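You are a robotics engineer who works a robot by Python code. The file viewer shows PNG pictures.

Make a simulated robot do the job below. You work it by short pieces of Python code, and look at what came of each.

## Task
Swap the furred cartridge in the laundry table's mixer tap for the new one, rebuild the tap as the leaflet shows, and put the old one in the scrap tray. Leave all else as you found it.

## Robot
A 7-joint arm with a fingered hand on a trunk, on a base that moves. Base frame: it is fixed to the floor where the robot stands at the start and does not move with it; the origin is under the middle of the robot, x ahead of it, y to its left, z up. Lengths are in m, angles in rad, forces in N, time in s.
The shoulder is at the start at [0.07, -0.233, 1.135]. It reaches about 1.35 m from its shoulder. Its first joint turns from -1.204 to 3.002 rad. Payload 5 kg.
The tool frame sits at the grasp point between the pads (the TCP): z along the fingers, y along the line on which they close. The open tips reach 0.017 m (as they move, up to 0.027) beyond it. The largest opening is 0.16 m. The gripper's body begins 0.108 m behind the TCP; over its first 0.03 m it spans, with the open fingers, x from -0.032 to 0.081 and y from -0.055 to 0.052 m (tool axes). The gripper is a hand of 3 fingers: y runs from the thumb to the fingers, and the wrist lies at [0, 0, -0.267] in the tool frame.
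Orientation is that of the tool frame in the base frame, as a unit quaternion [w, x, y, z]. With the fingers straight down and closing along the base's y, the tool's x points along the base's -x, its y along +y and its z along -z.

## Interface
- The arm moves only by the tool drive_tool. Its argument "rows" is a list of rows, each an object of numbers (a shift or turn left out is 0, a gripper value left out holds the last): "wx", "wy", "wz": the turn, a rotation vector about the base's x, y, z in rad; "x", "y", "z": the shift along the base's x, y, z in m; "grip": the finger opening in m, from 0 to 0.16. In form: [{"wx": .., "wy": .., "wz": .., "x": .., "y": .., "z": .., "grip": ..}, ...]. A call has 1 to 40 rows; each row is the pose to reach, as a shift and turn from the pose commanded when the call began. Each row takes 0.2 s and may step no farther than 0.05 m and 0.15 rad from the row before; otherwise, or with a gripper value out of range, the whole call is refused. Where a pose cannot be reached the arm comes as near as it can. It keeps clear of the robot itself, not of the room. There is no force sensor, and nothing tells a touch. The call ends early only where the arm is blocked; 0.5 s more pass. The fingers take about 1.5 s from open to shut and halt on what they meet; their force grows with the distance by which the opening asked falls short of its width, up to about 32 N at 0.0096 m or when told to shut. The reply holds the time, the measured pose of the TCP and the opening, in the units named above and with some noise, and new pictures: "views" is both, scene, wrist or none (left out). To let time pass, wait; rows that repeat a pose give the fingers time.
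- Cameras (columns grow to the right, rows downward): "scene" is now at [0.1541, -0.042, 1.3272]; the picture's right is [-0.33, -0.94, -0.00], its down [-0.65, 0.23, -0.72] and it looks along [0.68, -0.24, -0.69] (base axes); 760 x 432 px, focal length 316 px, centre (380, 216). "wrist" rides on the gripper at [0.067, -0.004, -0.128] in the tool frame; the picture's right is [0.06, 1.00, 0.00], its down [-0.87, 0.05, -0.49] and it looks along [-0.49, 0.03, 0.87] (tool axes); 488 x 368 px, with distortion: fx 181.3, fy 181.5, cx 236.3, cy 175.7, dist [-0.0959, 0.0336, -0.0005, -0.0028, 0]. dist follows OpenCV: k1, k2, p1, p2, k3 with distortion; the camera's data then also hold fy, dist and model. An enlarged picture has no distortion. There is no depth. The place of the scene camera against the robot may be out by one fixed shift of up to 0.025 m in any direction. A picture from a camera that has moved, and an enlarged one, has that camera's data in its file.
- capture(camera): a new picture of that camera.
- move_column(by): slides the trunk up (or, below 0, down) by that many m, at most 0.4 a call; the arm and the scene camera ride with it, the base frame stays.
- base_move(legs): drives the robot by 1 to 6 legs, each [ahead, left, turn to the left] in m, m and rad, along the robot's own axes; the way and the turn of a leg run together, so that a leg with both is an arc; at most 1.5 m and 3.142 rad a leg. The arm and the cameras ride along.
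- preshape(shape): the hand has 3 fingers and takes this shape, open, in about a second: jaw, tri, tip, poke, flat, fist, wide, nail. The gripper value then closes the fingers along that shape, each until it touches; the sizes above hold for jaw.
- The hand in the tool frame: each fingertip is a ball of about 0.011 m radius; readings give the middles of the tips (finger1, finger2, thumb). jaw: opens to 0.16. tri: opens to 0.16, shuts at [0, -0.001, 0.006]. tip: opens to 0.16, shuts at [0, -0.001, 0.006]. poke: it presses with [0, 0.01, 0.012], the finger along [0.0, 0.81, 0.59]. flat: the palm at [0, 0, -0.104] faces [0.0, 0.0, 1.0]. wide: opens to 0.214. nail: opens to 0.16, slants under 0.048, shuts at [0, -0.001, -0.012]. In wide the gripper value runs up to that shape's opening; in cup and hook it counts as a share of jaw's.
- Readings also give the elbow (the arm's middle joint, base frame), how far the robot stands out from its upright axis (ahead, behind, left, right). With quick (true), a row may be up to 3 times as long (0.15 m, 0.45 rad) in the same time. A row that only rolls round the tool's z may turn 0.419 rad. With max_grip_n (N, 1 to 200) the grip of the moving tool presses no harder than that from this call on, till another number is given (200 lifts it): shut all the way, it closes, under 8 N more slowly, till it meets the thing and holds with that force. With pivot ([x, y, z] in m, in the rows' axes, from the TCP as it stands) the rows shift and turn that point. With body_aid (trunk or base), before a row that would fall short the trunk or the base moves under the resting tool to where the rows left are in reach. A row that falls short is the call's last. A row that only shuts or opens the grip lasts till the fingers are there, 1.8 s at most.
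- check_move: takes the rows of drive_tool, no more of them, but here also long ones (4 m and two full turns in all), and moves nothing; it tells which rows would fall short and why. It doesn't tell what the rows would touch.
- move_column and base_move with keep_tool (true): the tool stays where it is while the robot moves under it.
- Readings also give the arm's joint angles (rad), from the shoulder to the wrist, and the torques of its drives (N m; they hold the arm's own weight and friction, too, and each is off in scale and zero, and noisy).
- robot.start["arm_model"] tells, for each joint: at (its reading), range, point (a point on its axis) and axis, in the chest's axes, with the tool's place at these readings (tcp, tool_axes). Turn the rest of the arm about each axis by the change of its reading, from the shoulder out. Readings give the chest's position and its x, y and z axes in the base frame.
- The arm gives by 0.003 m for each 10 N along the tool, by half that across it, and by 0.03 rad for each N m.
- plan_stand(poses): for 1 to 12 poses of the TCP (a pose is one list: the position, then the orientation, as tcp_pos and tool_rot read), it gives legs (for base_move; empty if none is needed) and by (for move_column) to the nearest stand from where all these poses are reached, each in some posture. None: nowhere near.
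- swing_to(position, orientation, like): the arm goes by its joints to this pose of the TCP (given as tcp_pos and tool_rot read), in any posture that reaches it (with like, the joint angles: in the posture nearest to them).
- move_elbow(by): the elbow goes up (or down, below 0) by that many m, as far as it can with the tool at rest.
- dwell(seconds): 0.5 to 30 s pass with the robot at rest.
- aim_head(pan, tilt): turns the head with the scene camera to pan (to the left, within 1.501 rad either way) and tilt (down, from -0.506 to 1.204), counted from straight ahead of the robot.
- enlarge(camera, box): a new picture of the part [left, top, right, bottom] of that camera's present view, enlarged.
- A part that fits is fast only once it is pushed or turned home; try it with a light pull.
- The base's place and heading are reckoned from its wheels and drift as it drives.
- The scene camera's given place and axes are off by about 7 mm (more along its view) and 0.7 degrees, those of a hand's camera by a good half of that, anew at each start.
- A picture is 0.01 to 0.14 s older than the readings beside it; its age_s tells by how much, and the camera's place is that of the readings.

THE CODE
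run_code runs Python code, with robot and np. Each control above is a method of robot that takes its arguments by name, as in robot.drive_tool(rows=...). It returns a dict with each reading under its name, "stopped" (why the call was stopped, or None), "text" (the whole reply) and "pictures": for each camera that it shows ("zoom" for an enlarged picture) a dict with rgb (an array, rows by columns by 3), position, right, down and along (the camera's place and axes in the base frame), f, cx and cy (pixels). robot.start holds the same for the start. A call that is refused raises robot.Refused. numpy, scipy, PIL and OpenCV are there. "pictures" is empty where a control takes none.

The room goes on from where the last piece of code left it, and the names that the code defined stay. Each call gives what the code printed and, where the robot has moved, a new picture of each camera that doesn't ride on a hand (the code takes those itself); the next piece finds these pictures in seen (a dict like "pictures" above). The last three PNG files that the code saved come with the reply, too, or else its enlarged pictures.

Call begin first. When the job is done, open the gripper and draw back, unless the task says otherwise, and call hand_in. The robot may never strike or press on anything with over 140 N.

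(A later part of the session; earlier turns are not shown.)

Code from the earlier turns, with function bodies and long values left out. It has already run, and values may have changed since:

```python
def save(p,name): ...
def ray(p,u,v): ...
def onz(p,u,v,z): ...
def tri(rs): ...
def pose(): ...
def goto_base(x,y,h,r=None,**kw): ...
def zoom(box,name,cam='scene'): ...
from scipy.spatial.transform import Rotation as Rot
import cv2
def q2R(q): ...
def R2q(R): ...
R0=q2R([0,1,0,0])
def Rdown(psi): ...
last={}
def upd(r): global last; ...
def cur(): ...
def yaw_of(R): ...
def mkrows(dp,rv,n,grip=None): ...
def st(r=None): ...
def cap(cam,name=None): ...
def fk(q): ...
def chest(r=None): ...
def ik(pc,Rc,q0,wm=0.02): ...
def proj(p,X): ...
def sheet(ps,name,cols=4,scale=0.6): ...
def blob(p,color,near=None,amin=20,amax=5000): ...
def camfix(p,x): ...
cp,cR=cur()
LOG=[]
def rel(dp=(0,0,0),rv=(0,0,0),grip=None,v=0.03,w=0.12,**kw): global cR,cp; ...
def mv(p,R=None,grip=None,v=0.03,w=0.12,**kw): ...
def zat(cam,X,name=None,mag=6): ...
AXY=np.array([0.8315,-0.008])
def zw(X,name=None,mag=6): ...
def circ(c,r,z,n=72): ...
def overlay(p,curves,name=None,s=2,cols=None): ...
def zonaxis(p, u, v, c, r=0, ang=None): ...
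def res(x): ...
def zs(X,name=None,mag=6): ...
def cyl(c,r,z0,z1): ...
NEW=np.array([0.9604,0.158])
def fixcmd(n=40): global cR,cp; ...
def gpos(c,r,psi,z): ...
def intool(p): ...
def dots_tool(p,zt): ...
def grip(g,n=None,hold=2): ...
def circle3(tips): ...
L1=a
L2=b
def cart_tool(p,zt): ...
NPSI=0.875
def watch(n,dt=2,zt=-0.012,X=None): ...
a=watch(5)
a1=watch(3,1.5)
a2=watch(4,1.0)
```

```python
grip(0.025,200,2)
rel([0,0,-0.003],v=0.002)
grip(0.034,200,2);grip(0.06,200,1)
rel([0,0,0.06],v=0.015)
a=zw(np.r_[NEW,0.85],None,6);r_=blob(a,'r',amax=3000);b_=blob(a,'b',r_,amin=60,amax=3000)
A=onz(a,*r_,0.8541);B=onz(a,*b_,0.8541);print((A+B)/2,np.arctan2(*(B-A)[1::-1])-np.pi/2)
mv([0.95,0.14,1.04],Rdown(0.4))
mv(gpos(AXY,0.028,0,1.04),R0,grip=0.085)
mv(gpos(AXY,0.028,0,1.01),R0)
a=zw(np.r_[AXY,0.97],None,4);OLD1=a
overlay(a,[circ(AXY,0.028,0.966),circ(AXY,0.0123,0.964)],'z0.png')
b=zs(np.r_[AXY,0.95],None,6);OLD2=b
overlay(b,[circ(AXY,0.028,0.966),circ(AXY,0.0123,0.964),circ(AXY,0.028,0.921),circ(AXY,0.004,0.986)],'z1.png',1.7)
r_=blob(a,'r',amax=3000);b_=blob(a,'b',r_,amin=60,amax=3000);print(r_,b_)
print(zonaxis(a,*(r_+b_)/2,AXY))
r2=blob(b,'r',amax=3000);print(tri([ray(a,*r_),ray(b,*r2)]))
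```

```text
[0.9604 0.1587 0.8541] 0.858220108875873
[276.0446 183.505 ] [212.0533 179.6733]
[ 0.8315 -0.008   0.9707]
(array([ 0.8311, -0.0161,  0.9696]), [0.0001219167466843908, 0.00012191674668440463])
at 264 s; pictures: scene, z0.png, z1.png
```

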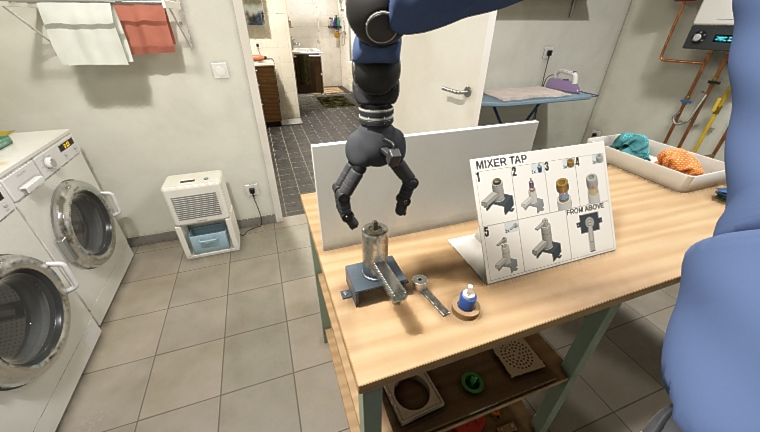

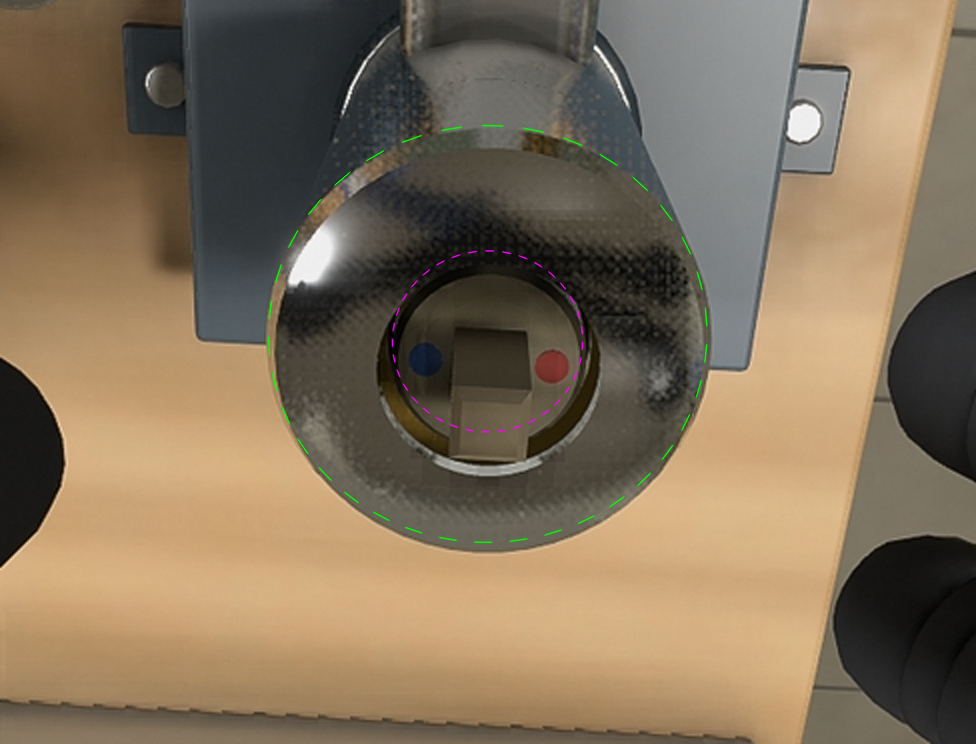

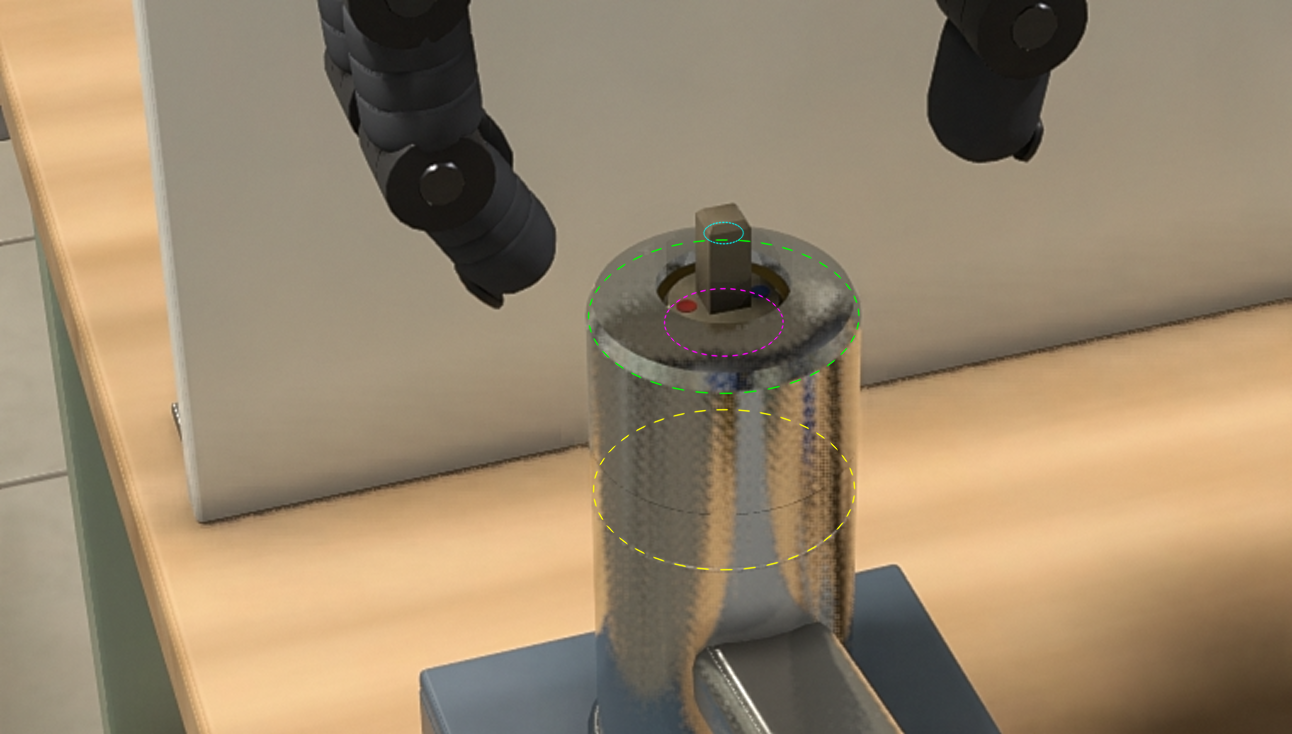

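```python
mv(gpos(AXY,0.028,0,0.959),R0,v=0.012);st()
a=zw(np.r_[AXY,0.96],None,3);print(cart_tool(a,-0.011))
grip(0.058,200,1);grip(0.045,200,2);st();print(circle3(last['fingertips']))
COV_G=cp.copy()
for i in range(2):
    rel([0,0,0.004],v=0.002);print((np.array(last['tcp_pos'])-cp)*1000,last['joint torques'],last['finger_gap'])
a=zw(np.r_[AXY,0.96],None,3);overlay(a,[],'z0.png')
b=zs(np.r_[AXY,0.95],None,6);overlay(b,[],'z1.png',1.5)
```

```text
t 265.5 p [0.8323, -0.008, 0.9584] yaw 0.1 z [ 0.002  0.    -1.   ] gap 0.0846 
  q [-0.501, 2.354, 0.55, 2.15, -1.091, 0.489, 1.365] tq [42.59, 23.97, 15.46, -11.89, 0.0, 0.02, 0.12] 
  tips [[0.0148, 0.0533, 0.0058], [-0.0156, 0.0531, 0.0068], [-0.0003, -0.0545, 0.005]] elbow [1.0806, 0.3198, 1.4695]
[-1.5254  0.3734 16.077  -0.3146]
t 268.1 p [0.8317, -0.0069, 0.9588] yaw 0.1 z [ 0.002  0.    -1.   ] gap 0.0491 
  q [-0.501, 2.356, 0.55, 2.149, -1.091, 0.489, 1.365] tq [43.8, 25.34, 16.59, -14.99, 0.24, -0.02, 0.33] 
  tips [[0.0149, 0.0327, 0.0058], [-0.0148, 0.0352, 0.0066], [0.0004, -0.0359, 0.0039]] elbow [1.0803, 0.3227, 1.4675]
(array([-2.7573,  0.5998]), np.float64(25.63608268756663))
[-1.1 -1.6  0.8] [41.53, 24.2, 14.3, -14.18, 0.01, -0.12, -0.17] 0.0487
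[ 0.7 -0.8 -0.8] [42.49, 23.47, 13.91, -12.72, -0.06, 0.03, 0.16] 0.0487
at 270 s; pictures: scene, z0.png, z1.png
```

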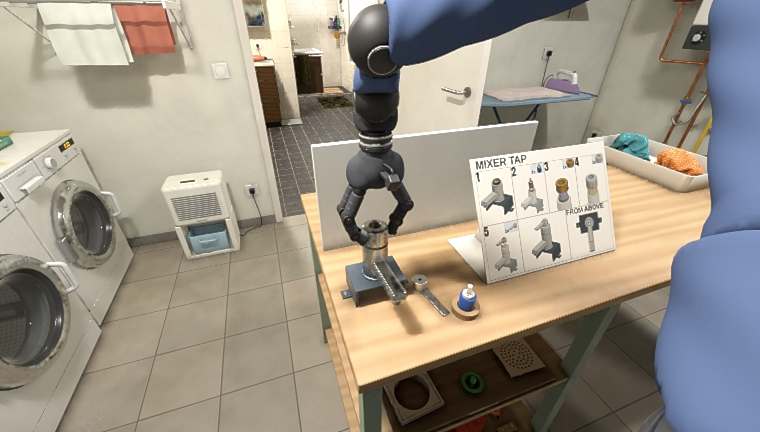

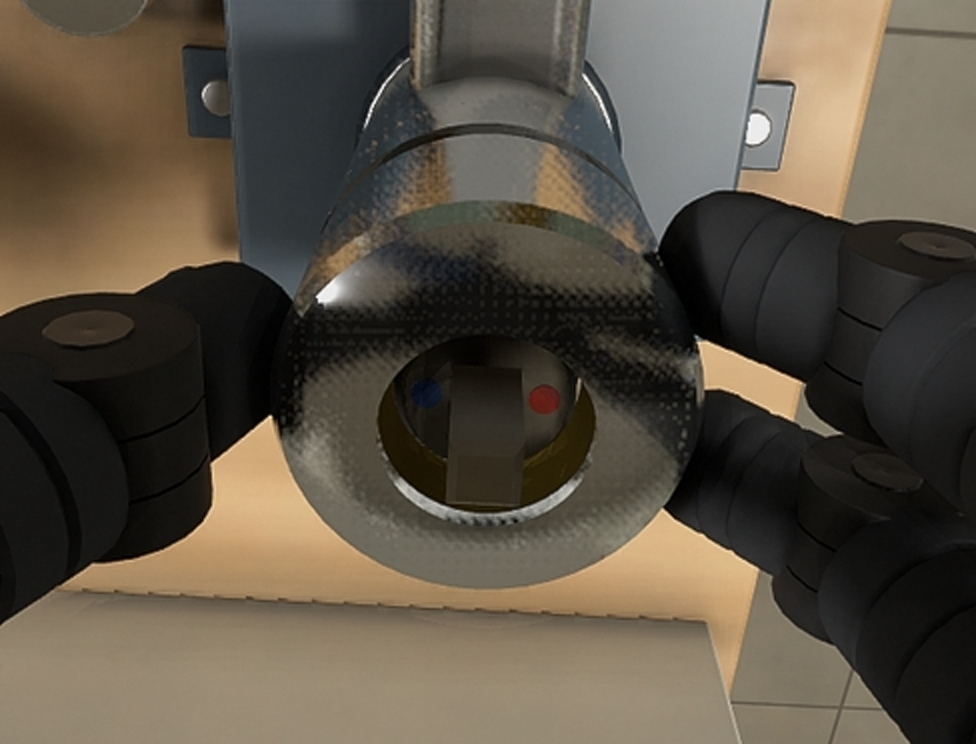

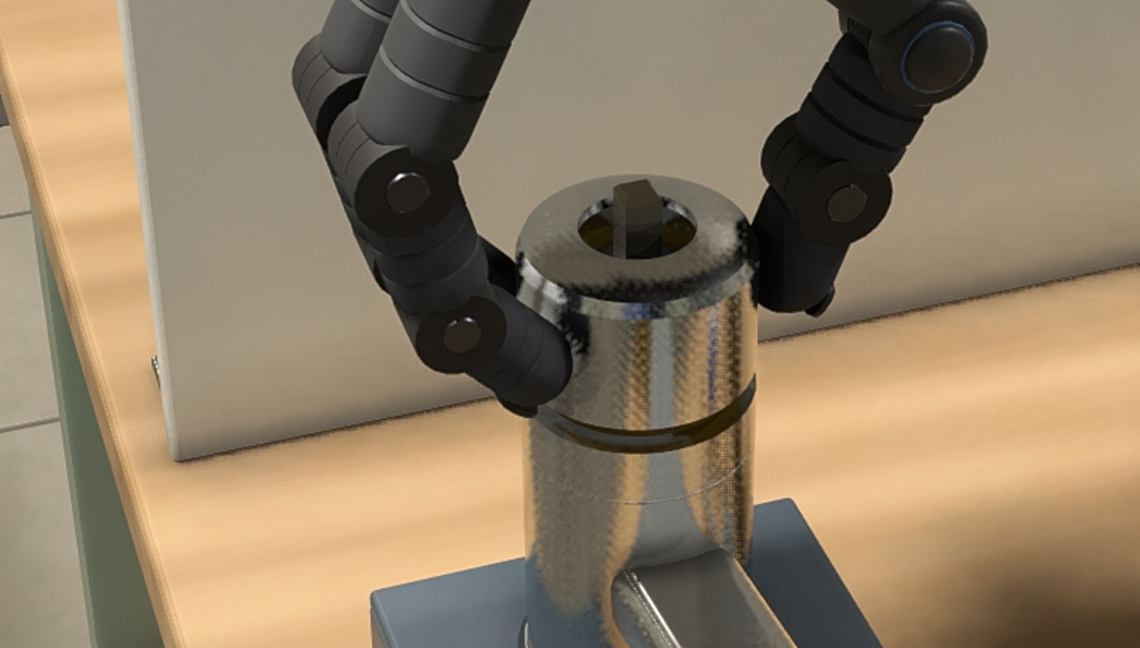

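```python
rel([0,0,0.037],v=0.004)
ims=[]
for i in range(3):
    a=zw(cp,None,3);ims.append(a);print(last['finger_gap'],last['fingertips'])
    upd(robot.dwell(seconds=2))
sheet(ims,'z0.png',3,1.0)
b=zs(np.r_[AXY,0.97],None,6);overlay(b,[],'z1.png',1.5)
```

```text
0.0487 [[0.0149, 0.0327, 0.0058], [-0.0148, 0.0352, 0.0066], [0.0003, -0.0361, 0.0053]]
0.0487 [[0.0149, 0.0327, 0.0058], [-0.0148, 0.0352, 0.0066], [0.0003, -0.0361, 0.0053]]
0.0485 [[0.0149, 0.0327, 0.0058], [-0.0148, 0.0352, 0.0066], [0.0003, -0.0361, 0.0053]]
at 278 s; pictures: scene, z0.png, z1.png
```

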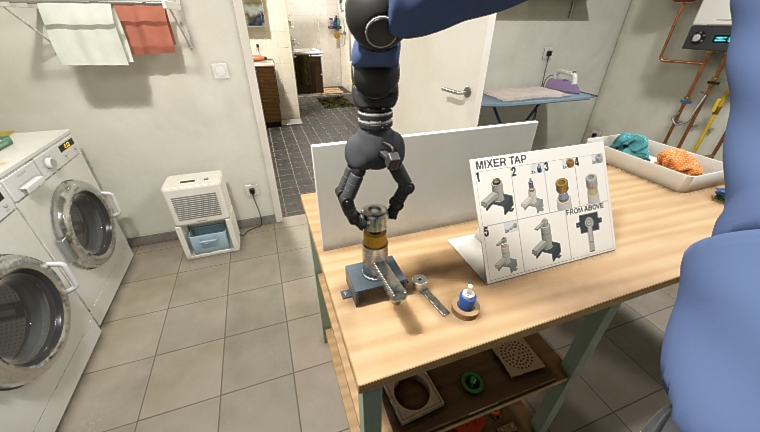

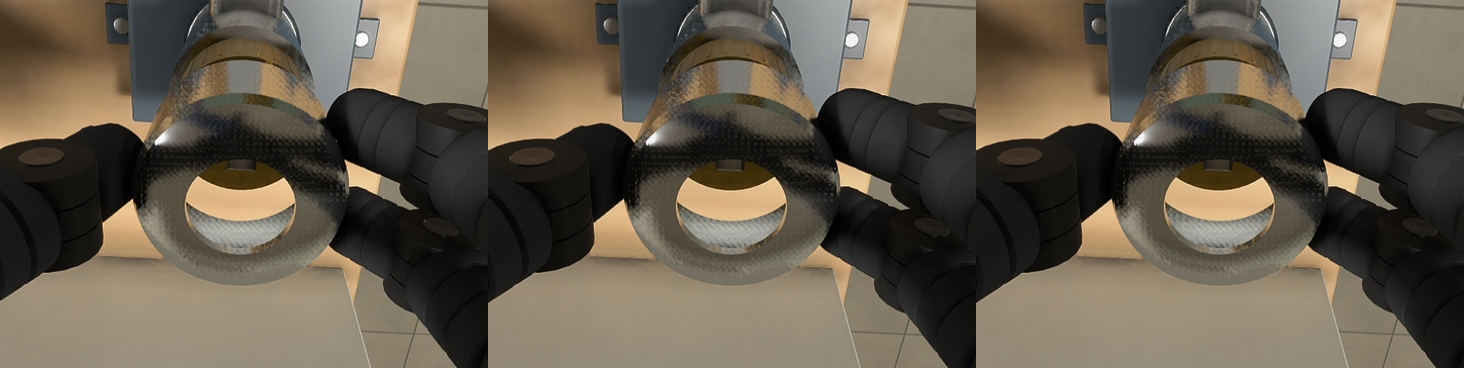

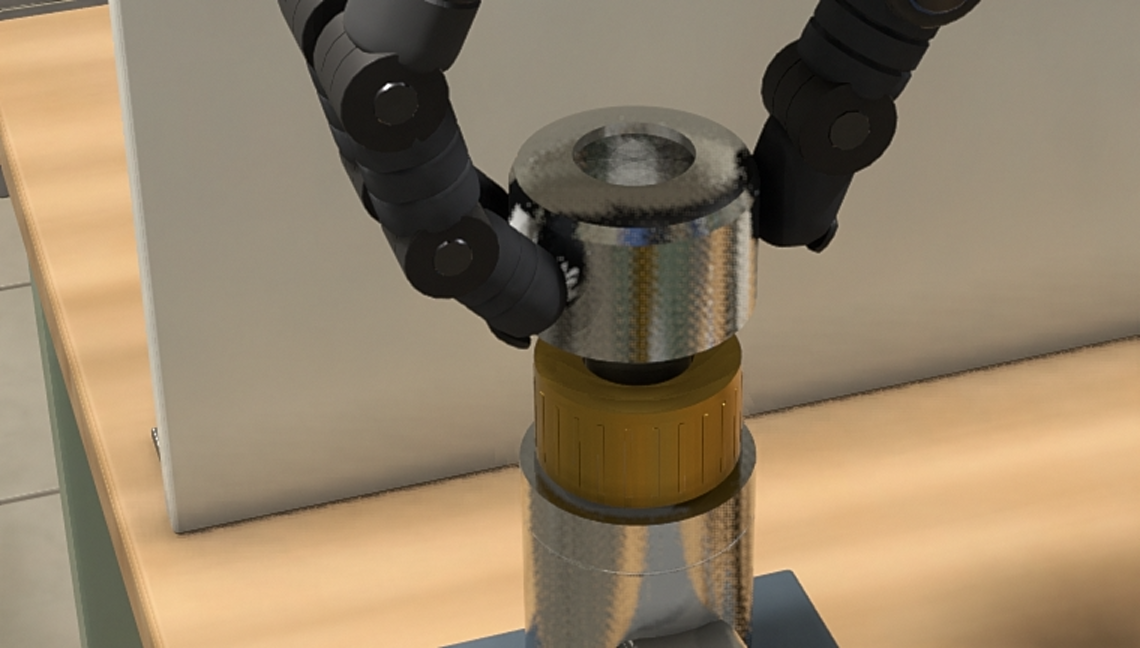

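```python
print('socket',tri([ray(L1,475/2,478/2),ray(L2,668/1.7,245/1.7)]))
print('blade tip',tri([ray(L1,433/2,126/2),ray(L2,937/1.7,597/1.7)]))
print('screw',tri([ray(L1,535/2,566/2),ray(OLD1,164/2,85/2)]))
def glide(p,R=None,v=0.012,w=0.06,**kw):
    global cp,cR
    dp=np.array(p)-cp; rv=np.zeros(3) if R is None else (R*cR.inv()).as_rotvec()
    n=max(3,int(np.ceil(1.5*max(np.linalg.norm(dp)/v,np.linalg.norm(rv)/w))))
    S=[0]+[(lambda s:s*s*(3-2*s))(i/n) for i in range(1,n+1)]
    k=int(np.ceil(n/40))
    if k>1:
        p0,R_0=cp.copy(),cR
        for j in range(1,k+1):
            r=glide(p0+dp*j/k,Rot.from_rotvec(rv*j/k)*R_0,v*1.05,w*1.05,**kw)
            if r['stopped']: break
        return r
    rows=[dict(zip(('x','y','z','wx','wy','wz'),map(float,np.r_[dp*s,rv*s]))) for s in S[1:]]
    r=upd(robot.drive_tool(rows=rows,**kw))
    cp=cp+dp;cR=Rot.from_rotvec(rv)*cR
    pm,Rm=cur();LOG.append((cp.copy(),cR,pm,Rm))
    if r['stopped'] or 'short' in r['text'] or np.linalg.norm(pm-cp)>0.006:
        print('ATTN',r['stopped'],'meas-cmd',pm-cp,[l for l in r['text'].split('\n') if ':' not in l or 'short' in l or 'block' in l])
    return r
glide(cp+[0,0,0.025],v=0.006)
glide([0.765,0.16,cp[2]]);print(last['finger_gap'])
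glide([0.765,0.16,0.845]);st()
a=zw(cp,None,2.5);overlay(a,[],'z0.png')
b=zs(cp-[0,0,0.015],None,6);overlay(b,[circ([0.765,0.159],0.028,0.80),circ([0.765,0.159],0.028,0.821)],'z1.png',1.5)
```

```text
socket (array([0.8648, 0.0912, 0.8284]), [0.00022764388640921328, 0.00022764388640914487])
blade tip (array([0.9591, 0.1111, 0.8054]), [0.00041713904169280493, 0.00041713904169259536])
screw (array([0.8302, 0.0643, 0.8067]), [0.00030414742776546004, 0.00030414742776548254])
0.0486
t 289.5 p [0.7646, 0.1592, 0.845] yaw 0.2 z [ 0.002  0.    -1.   ] gap 0.0486 
  q [-0.531, 2.208, 0.26, 1.976, -1.025, 0.353, 1.014] tq [44.39, 32.56, 15.32, -10.66, -0.07, -0.1, -0.05] 
  tips [[0.0152, 0.0328, 0.0065], [-0.0148, 0.0352, 0.0066], [0.0003, -0.0361, 0.0053]] elbow [1.0827, 0.3884, 1.4013]
at 289 s; pictures: scene, z0.png, z1.png
```

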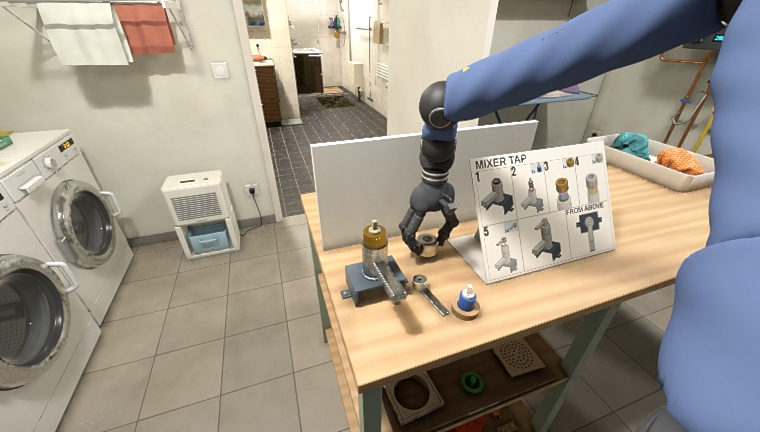

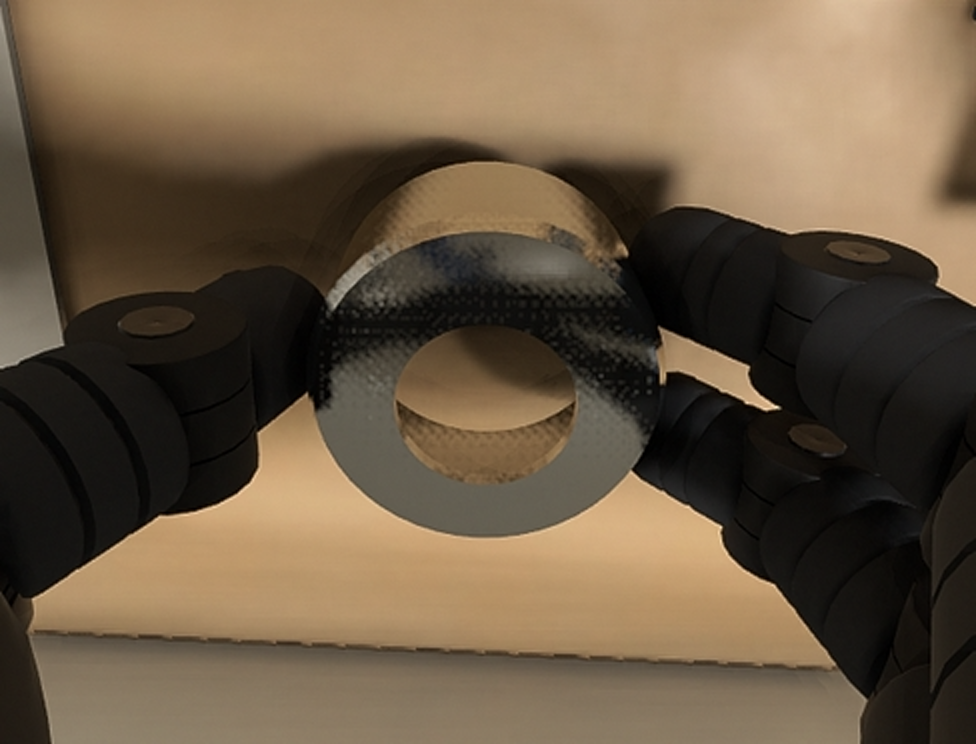

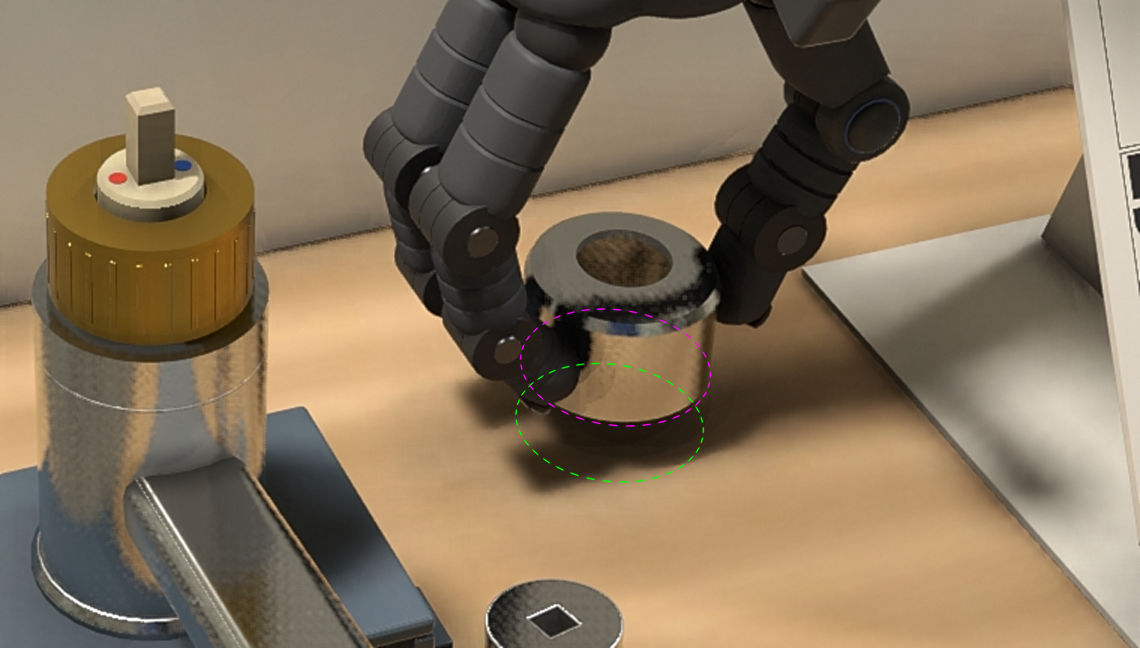

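```python
glide([0.765,0.16,0.8235],v=0.004);st()
COV_P=cp.copy()
grip(0.054,200,2);grip(0.075,200,1)
glide(cp+[0,0,0.06],v=0.015)
a=zw([0.765,0.159,0.83],None,4);COV1=a
overlay(a,[circ([0.765,0.159],0.028,0.831),circ([0.765,0.159],0.014,0.838)],'z0.png',1.5)
mv([0.77,0.16,1.05],R0)
mv(gpos(AXY,0.025,0,1.05),R0)
mv(gpos(AXY,0.025,0,1.01),R0)
a=zw(np.r_[AXY,0.96],None,4);NUT1=a
cs=[circ(AXY,0.0245,0.964),circ(AXY,0.0123,0.970),circ(AXY,0.028,0.935),circ(AXY,0.0245,0.937)]
overlay(a,cs,'z1.png')
b=zs(np.r_[AXY,0.95],None,6);NUT2=b
overlay(b,cs,'z2.png',1.7)
```

```text
t 291.6 p [0.7656, 0.1603, 0.8245] yaw 0.2 z [ 0.002  0.    -1.   ] gap 0.0486 
  q [-0.565, 2.201, 0.26, 1.974, -1.002, 0.325, 1.018] tq [42.76, 32.41, 16.09, -11.28, -0.04, 0.18, -0.06] 
  tips [[0.0152, 0.0328, 0.0065], [-0.0148, 0.0352, 0.0066], [0.0003, -0.0361, 0.0053]] elbow [1.0754, 0.3872, 1.3895]
at 299 s; pictures: scene, z0.png, z1.png, z2.png
```

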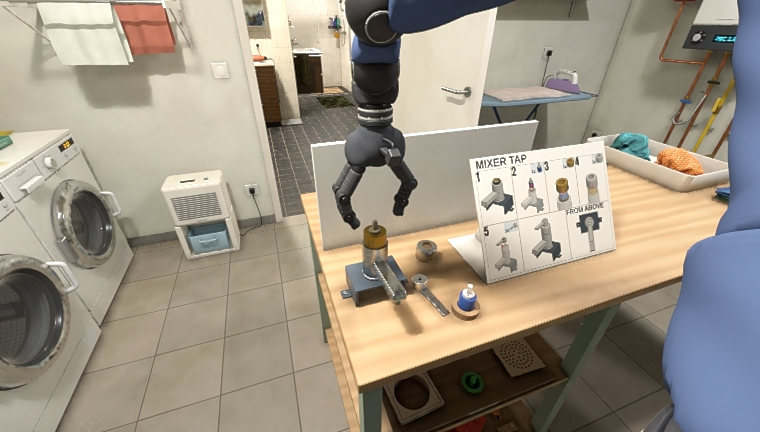

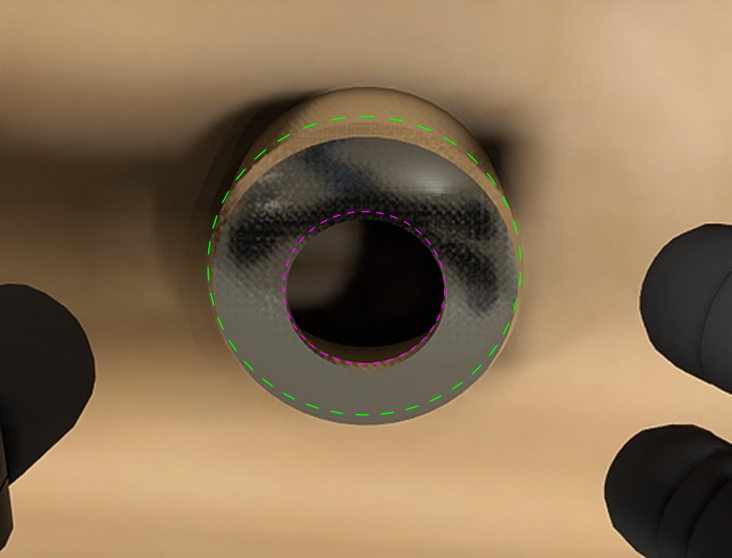

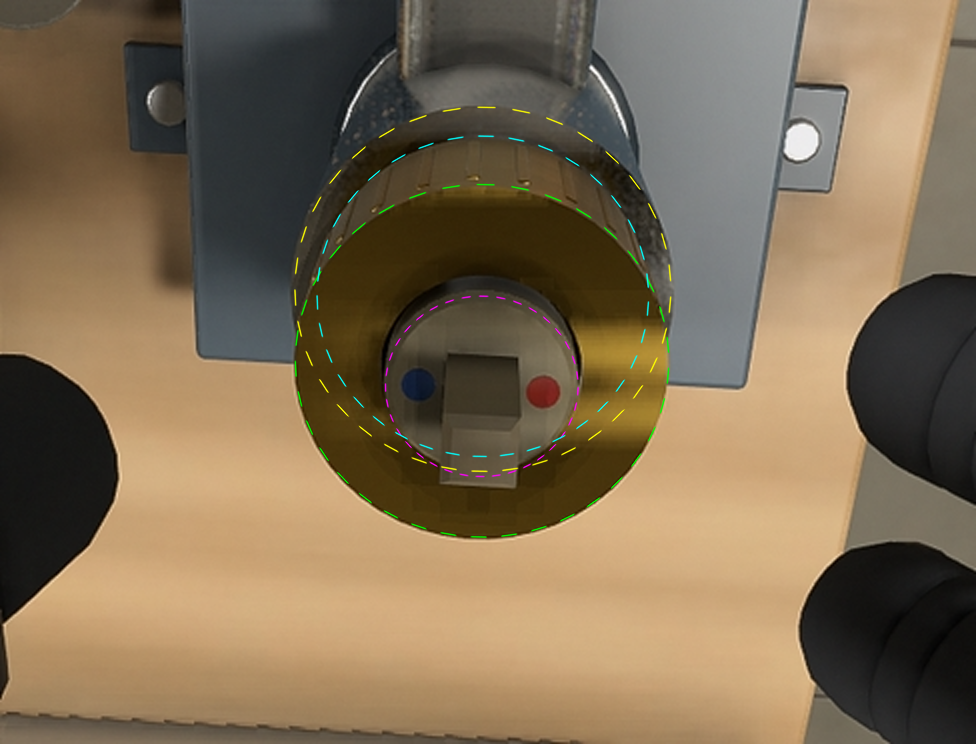

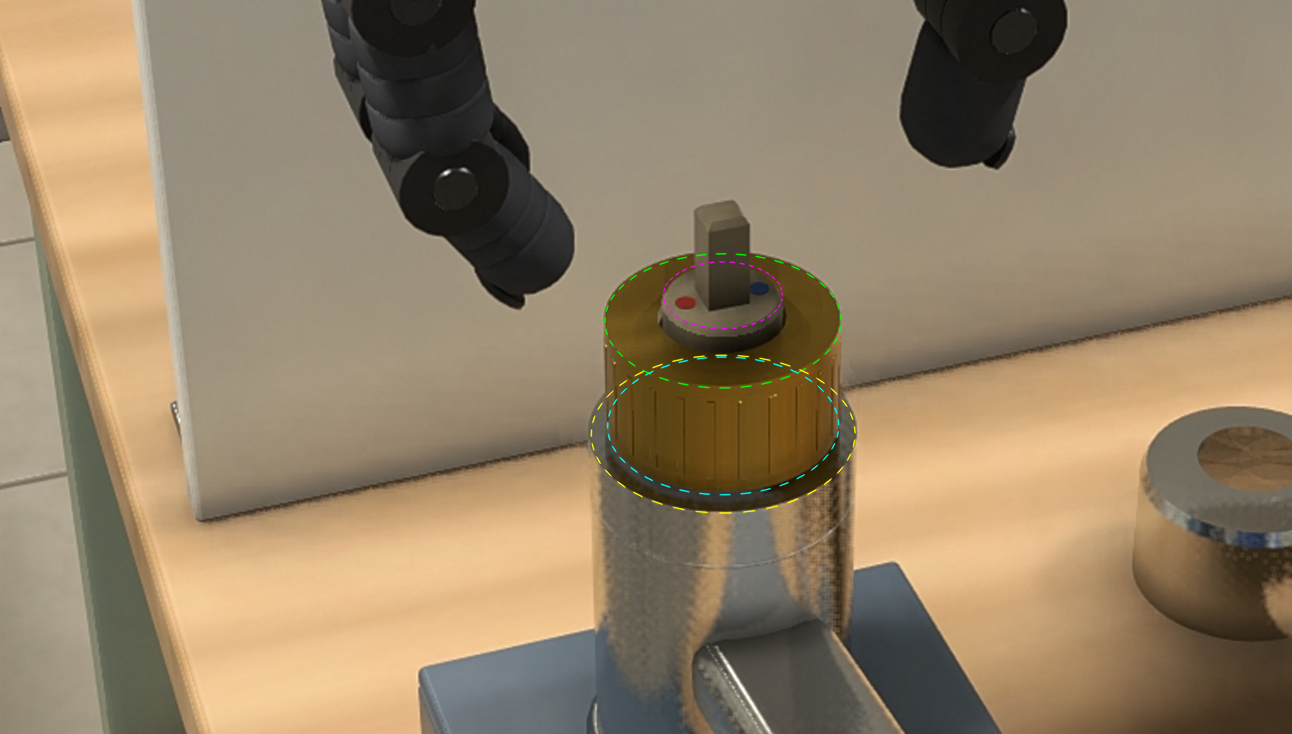

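```python
def turn(psi0,psi1,z0,z1,r=0.0245,step=0.14,c=None,**kw):
    global cp,cR
    c=AXY if c is None else c
    n=int(np.ceil(abs(psi1-psi0)/step))
    # keep each call under pi so that the rotation vector stays plain
    k=int(np.ceil(abs(psi1-psi0)/2.9))
    for j in range(k):
        a0=psi0+(psi1-psi0)*j/k;a1=psi0+(psi1-psi0)*(j+1)/k;m=int(np.ceil(n/k))
        rows=[]
        for i in range(1,m+1):
            a=a0+(a1-a0)*i/m;z=z0+(z1-z0)*(a-psi0)/(psi1-psi0)
            d=gpos(c,r,a,z)-cp
            rows.append(dict(x=float(d[0]),y=float(d[1]),z=float(d[2]),wz=float(a-a0)))
        rr=upd(robot.drive_tool(rows=rows,**kw))
        cp=cp+d;cR=Rot.from_rotvec([0,0,a1-a0])*cR
        pm,Rm=cur()
        e=(Rm*cR.inv()).as_rotvec()
        print('psi %.2f'%a1,'dp',((pm-cp)*1000).round(1),'drot',(e*1000).round(0),'q7',last['joint angles'][6],'tq7',last['joint torques'][6],'gap',last['finger_gap'],rr['stopped'] or '', 'SHORT' if 'short' in rr['text'] else '')
        if rr['stopped']: break
    return rr
grip(0.066,200,1)
turn(0,-1.2,1.01,1.01)
mv(gpos(AXY,0.0245,-1.2,0.957),v=0.012)
grip(0.05,200,1);grip(0.034,200,2);st();print(circle3(last['fingertips']))
a0=zw(cp,None,3);b0=zs(np.r_[AXY,0.95],None,6)
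turn(-1.2,-1.1,0.957,0.957,step=0.04)
turn(-1.1,-0.9,0.957,0.957,step=0.05)
turn(-0.9,-0.4,0.957,0.957,step=0.08)
a1=zw(cp,None,3);b1=zs(np.r_[AXY,0.95],None,6)
sheet([a0,a1],'z0.png',2,1.4)
overlay(b1,cs,'z1.png',1.5)
```

```text
psi -1.20 dp [-0.6 -0.4  0.2] drot [-3. -1. -3.] q7 2.531 tq7 0.07 gap 0.0665  
t 305.9 p [0.833, -0.0074, 0.956] yaw -68.5 z [-0.0011 -0.0017 -1.    ] gap 0.041 
  q [-0.532, 2.321, 0.606, 2.152, -1.14, 0.471, 2.56] tq [45.02, 23.7, 14.66, -12.89, -0.5, 0.18, 0.11] 
  tips [[0.0153, 0.0313, 0.0055], [-0.0153, 0.0316, 0.0062], [0.0005, -0.0301, 0.0039]] elbow [1.0741, 0.3303, 1.4515]
(array([-0.2831,  2.5725]), np.float64(21.681860449356346))
psi -1.10 dp [ 0.3  0.2 -0.6] drot [-0. -4. -3.] q7 2.466 tq7 -0.11 gap 0.0401  
psi -0.90 dp [ 0.2  0.3 -0.7] drot [-4. -3. -5.] q7 2.265 tq7 -0.09 gap 0.0404  
psi -0.40 dp [-0.3  0.  -0.3] drot [ 2. -0. -5.] q7 1.773 tq7 -0.03 gap 0.0405
at 310 s; pictures: scene, z0.png, z1.png
```

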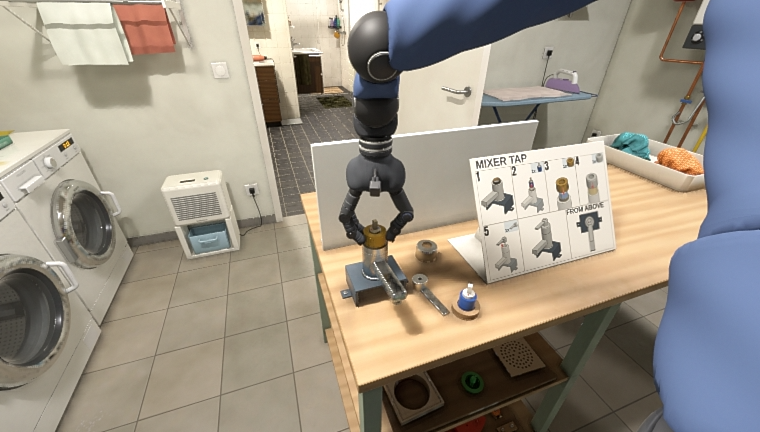

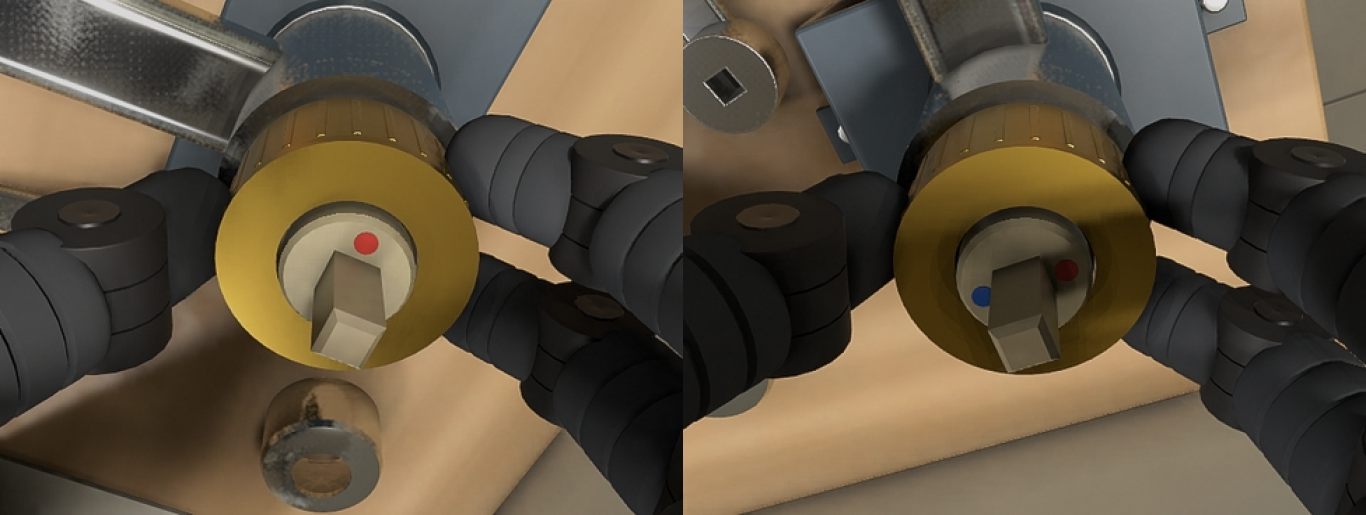

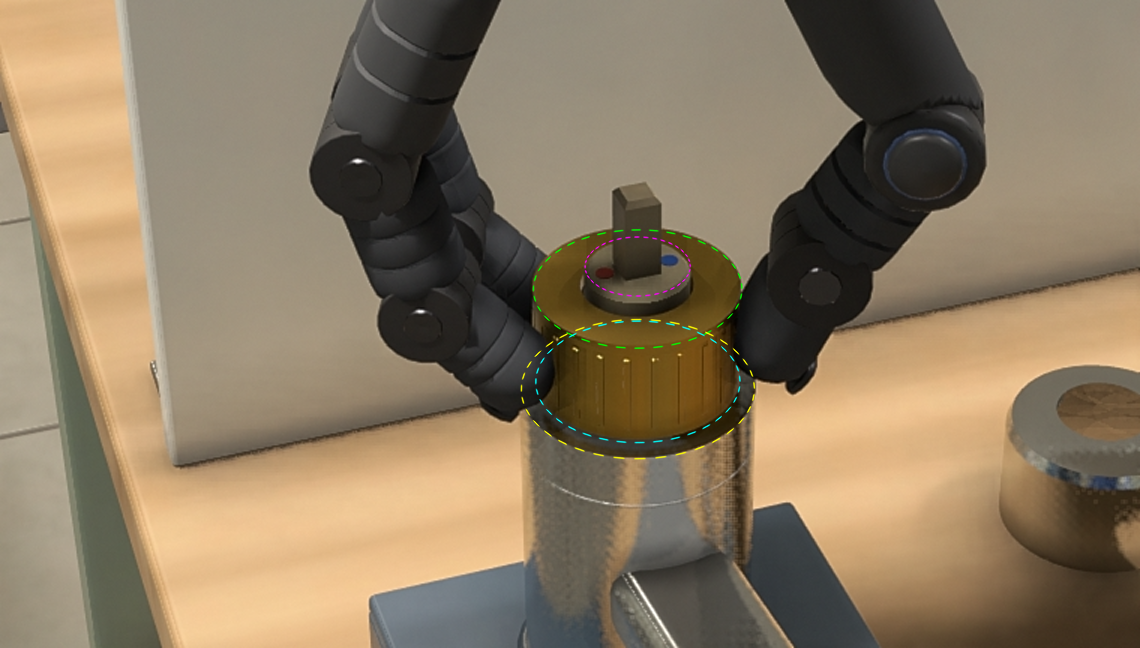

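```python
grip(0.0375,200,2)
turn(-0.4,1.8,0.957,0.958)
turn(1.8,4.0,0.958,0.959)
a1=zw(cp,None,3)
grip(0.05,200,1);grip(0.064,200,1)
turn(4.0,-0.3,0.959,0.959)
b1=zs(np.r_[AXY,0.95],None,6)
overlay(a1,[],'z0.png',1.4)
overlay(b1,cs,'z1.png',1.7)
```

```text
psi 1.80 dp [-0.7  0.4 -0.8] drot [-0.  3. -1.] q7 -0.429 tq7 0.17 gap 0.0412  
psi 4.00 dp [-0.1 -0.6  0.8] drot [ 2.  1. -1.] q7 -2.621 tq7 -0.08 gap 0.0395  
psi 1.85 dp [ 0.6 -0.   0.3] drot [ 1. -6.  0.] q7 -0.496 tq7 0.13 gap 0.0639  
psi -0.30 dp [-0.6  1.   0. ] drot [ 0.  0. -1.] q7 1.646 tq7 -0.16 gap 0.0639
at 327 s; pictures: scene, z0.png, z1.png
```

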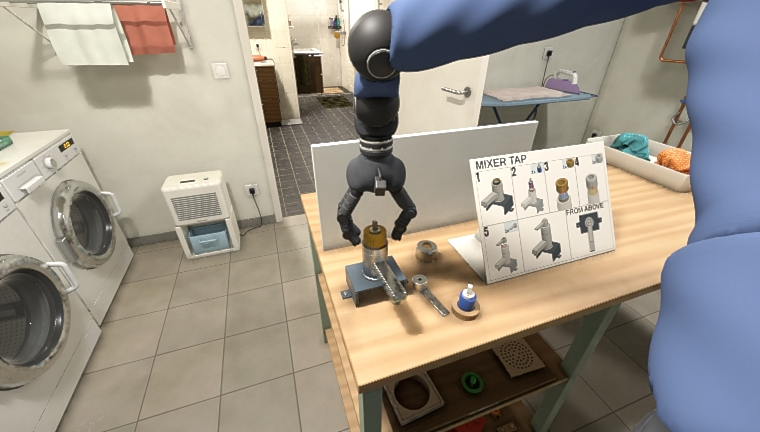

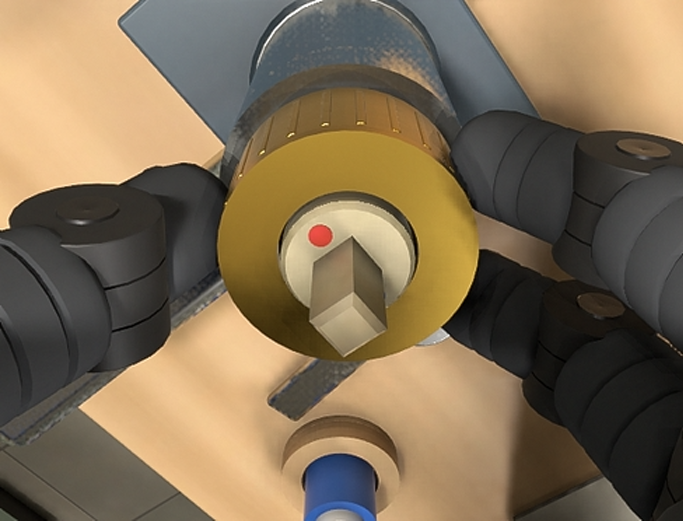

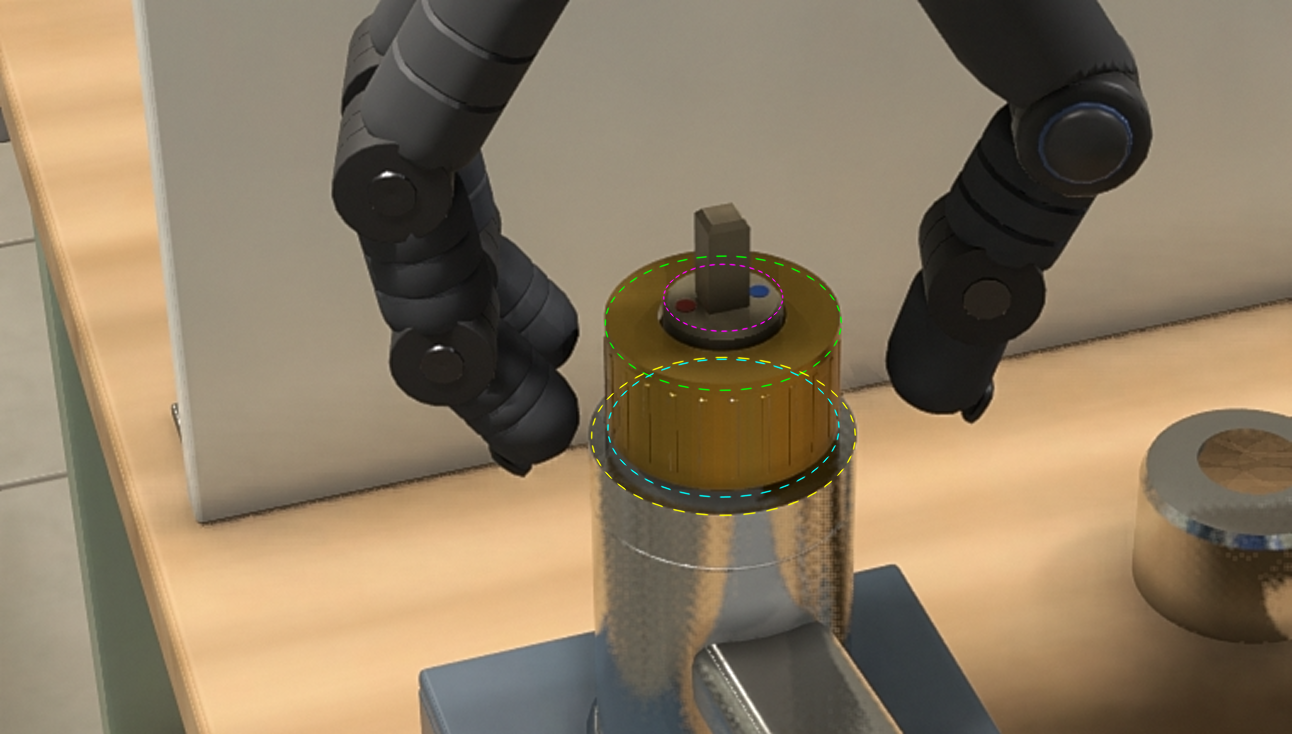

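```python
def nut_top(b):
    # rear silhouette of the brass top against the grey board, beside the stem
    im=cv2.GaussianBlur(np.asarray(b['rgb']).astype(np.float32),(0,0),0.7)
    sat=(im[...,0]-im[...,2])/(im[...,0]+10)
    out=[]
    for ang in (np.pi-0.21-0.75,np.pi-0.21-0.55,np.pi-0.21+0.55,np.pi-0.21+0.75):
        xy=AXY+0.0245*np.array([np.cos(ang),np.sin(ang)])
        zz=np.arange(0.995,0.955,-0.0001)
        uv=np.array([proj(b,np.r_[xy,z]) for z in zz])-0.5
        v=cv2.remap(sat,uv[:,0].astype(np.float32)[None],uv[:,1].astype(np.float32)[None],cv2.INTER_LINEAR)[0]
        i=np.argmax(v>0.45);out.append(zz[i])
    return np.array(out)*1000
print(nut_top(NUT2),nut_top(b1))
tot=5.2
def nutz(): return 0.957+tot/(2*np.pi)*0.0015
def unscrew(a0=-1.3,a1=4.0):
    global tot
    z=nutz()
    turn(PSI[0],a0,cp[2],z)
    grip(0.05,200,1);grip(0.0375,200,2)
    turn(a0,a1,z+0.0005,z+0.0005+(a1-a0)/(2*np.pi)*0.0015)
    tot+=a1-a0;PSI[0]=a1
    rel([0,0,0.002],v=0.002)
    print('pull',((np.array(last['tcp_pos'])-cp)*1000).round(1))
    b=zs(np.r_[AXY,0.95],None,6)
    return b
PSI=[-0.3]
b=unscrew();print(tot,nut_top(b))
overlay(b,cs,'z1.png',1.7)
```

```text
[964.3 964.3 964.4 964.4] [965.3 965.4 965.5 965.6]
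psi -1.30 dp [ 0.7 -0.3  0.7] drot [ 1. -6.  0.] q7 2.649 tq7 -0.15 gap 0.0639  
psi 1.35 dp [-1.3  1.4  0.7] drot [ 4.  1. -2.] q7 0.021 tq7 -0.01 gap 0.0405  
psi 4.00 dp [ 0.3 -0.5  0.4] drot [-3. -3. -1.] q7 -2.616 tq7 0.05 gap 0.0405  
pull [ 0.5 -0.2 -1.2]
10.5 [966.5 966.6 995.  995. ]
at 341 s; pictures: scene, z1.png
```

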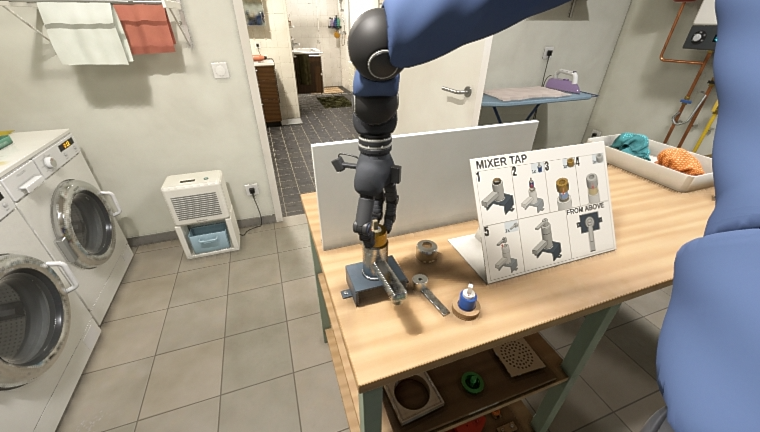

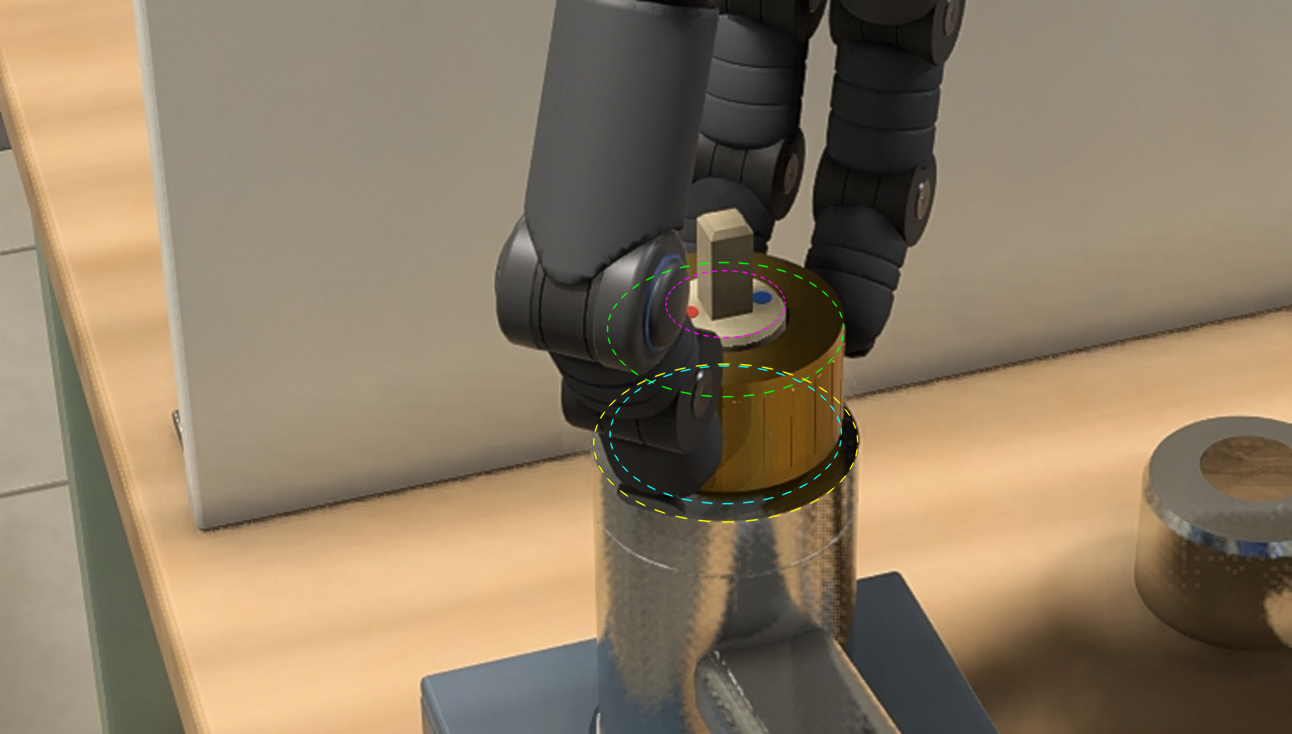

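```python
def release_nut():
    rel([0,0,-0.002],v=0.002)
    grip(0.05,200,1);grip(0.064,200,1)
release_nut()
b=unscrew();print(tot,nut_top(b))
overlay(b,cs,'z1.png',1.5)
```

```text
psi 1.35 dp [ 0.   0.4 -0.3] drot [-3.  0. -5.] q7 0.007 tq7 0.07 gap 0.064  
psi -1.30 dp [-1.5 -0.2 -0. ] drot [ 1. -6. -3.] q7 2.648 tq7 -0.18 gap 0.064  
psi 1.35 dp [-0.2  0.9 -0.1] drot [ 6. -1. -0.] q7 0.01 tq7 -0.01 gap 0.0404  
psi 4.00 dp [-0.6 -2.  -0.3] drot [-3.  1.  2.] q7 -2.627 tq7 0.05 gap 0.0401  
pull [-0.5 -1.9 -1.8]
15.8 [967.9 967.9 995.  995. ]
at 363 s; pictures: scene, z1.png
```

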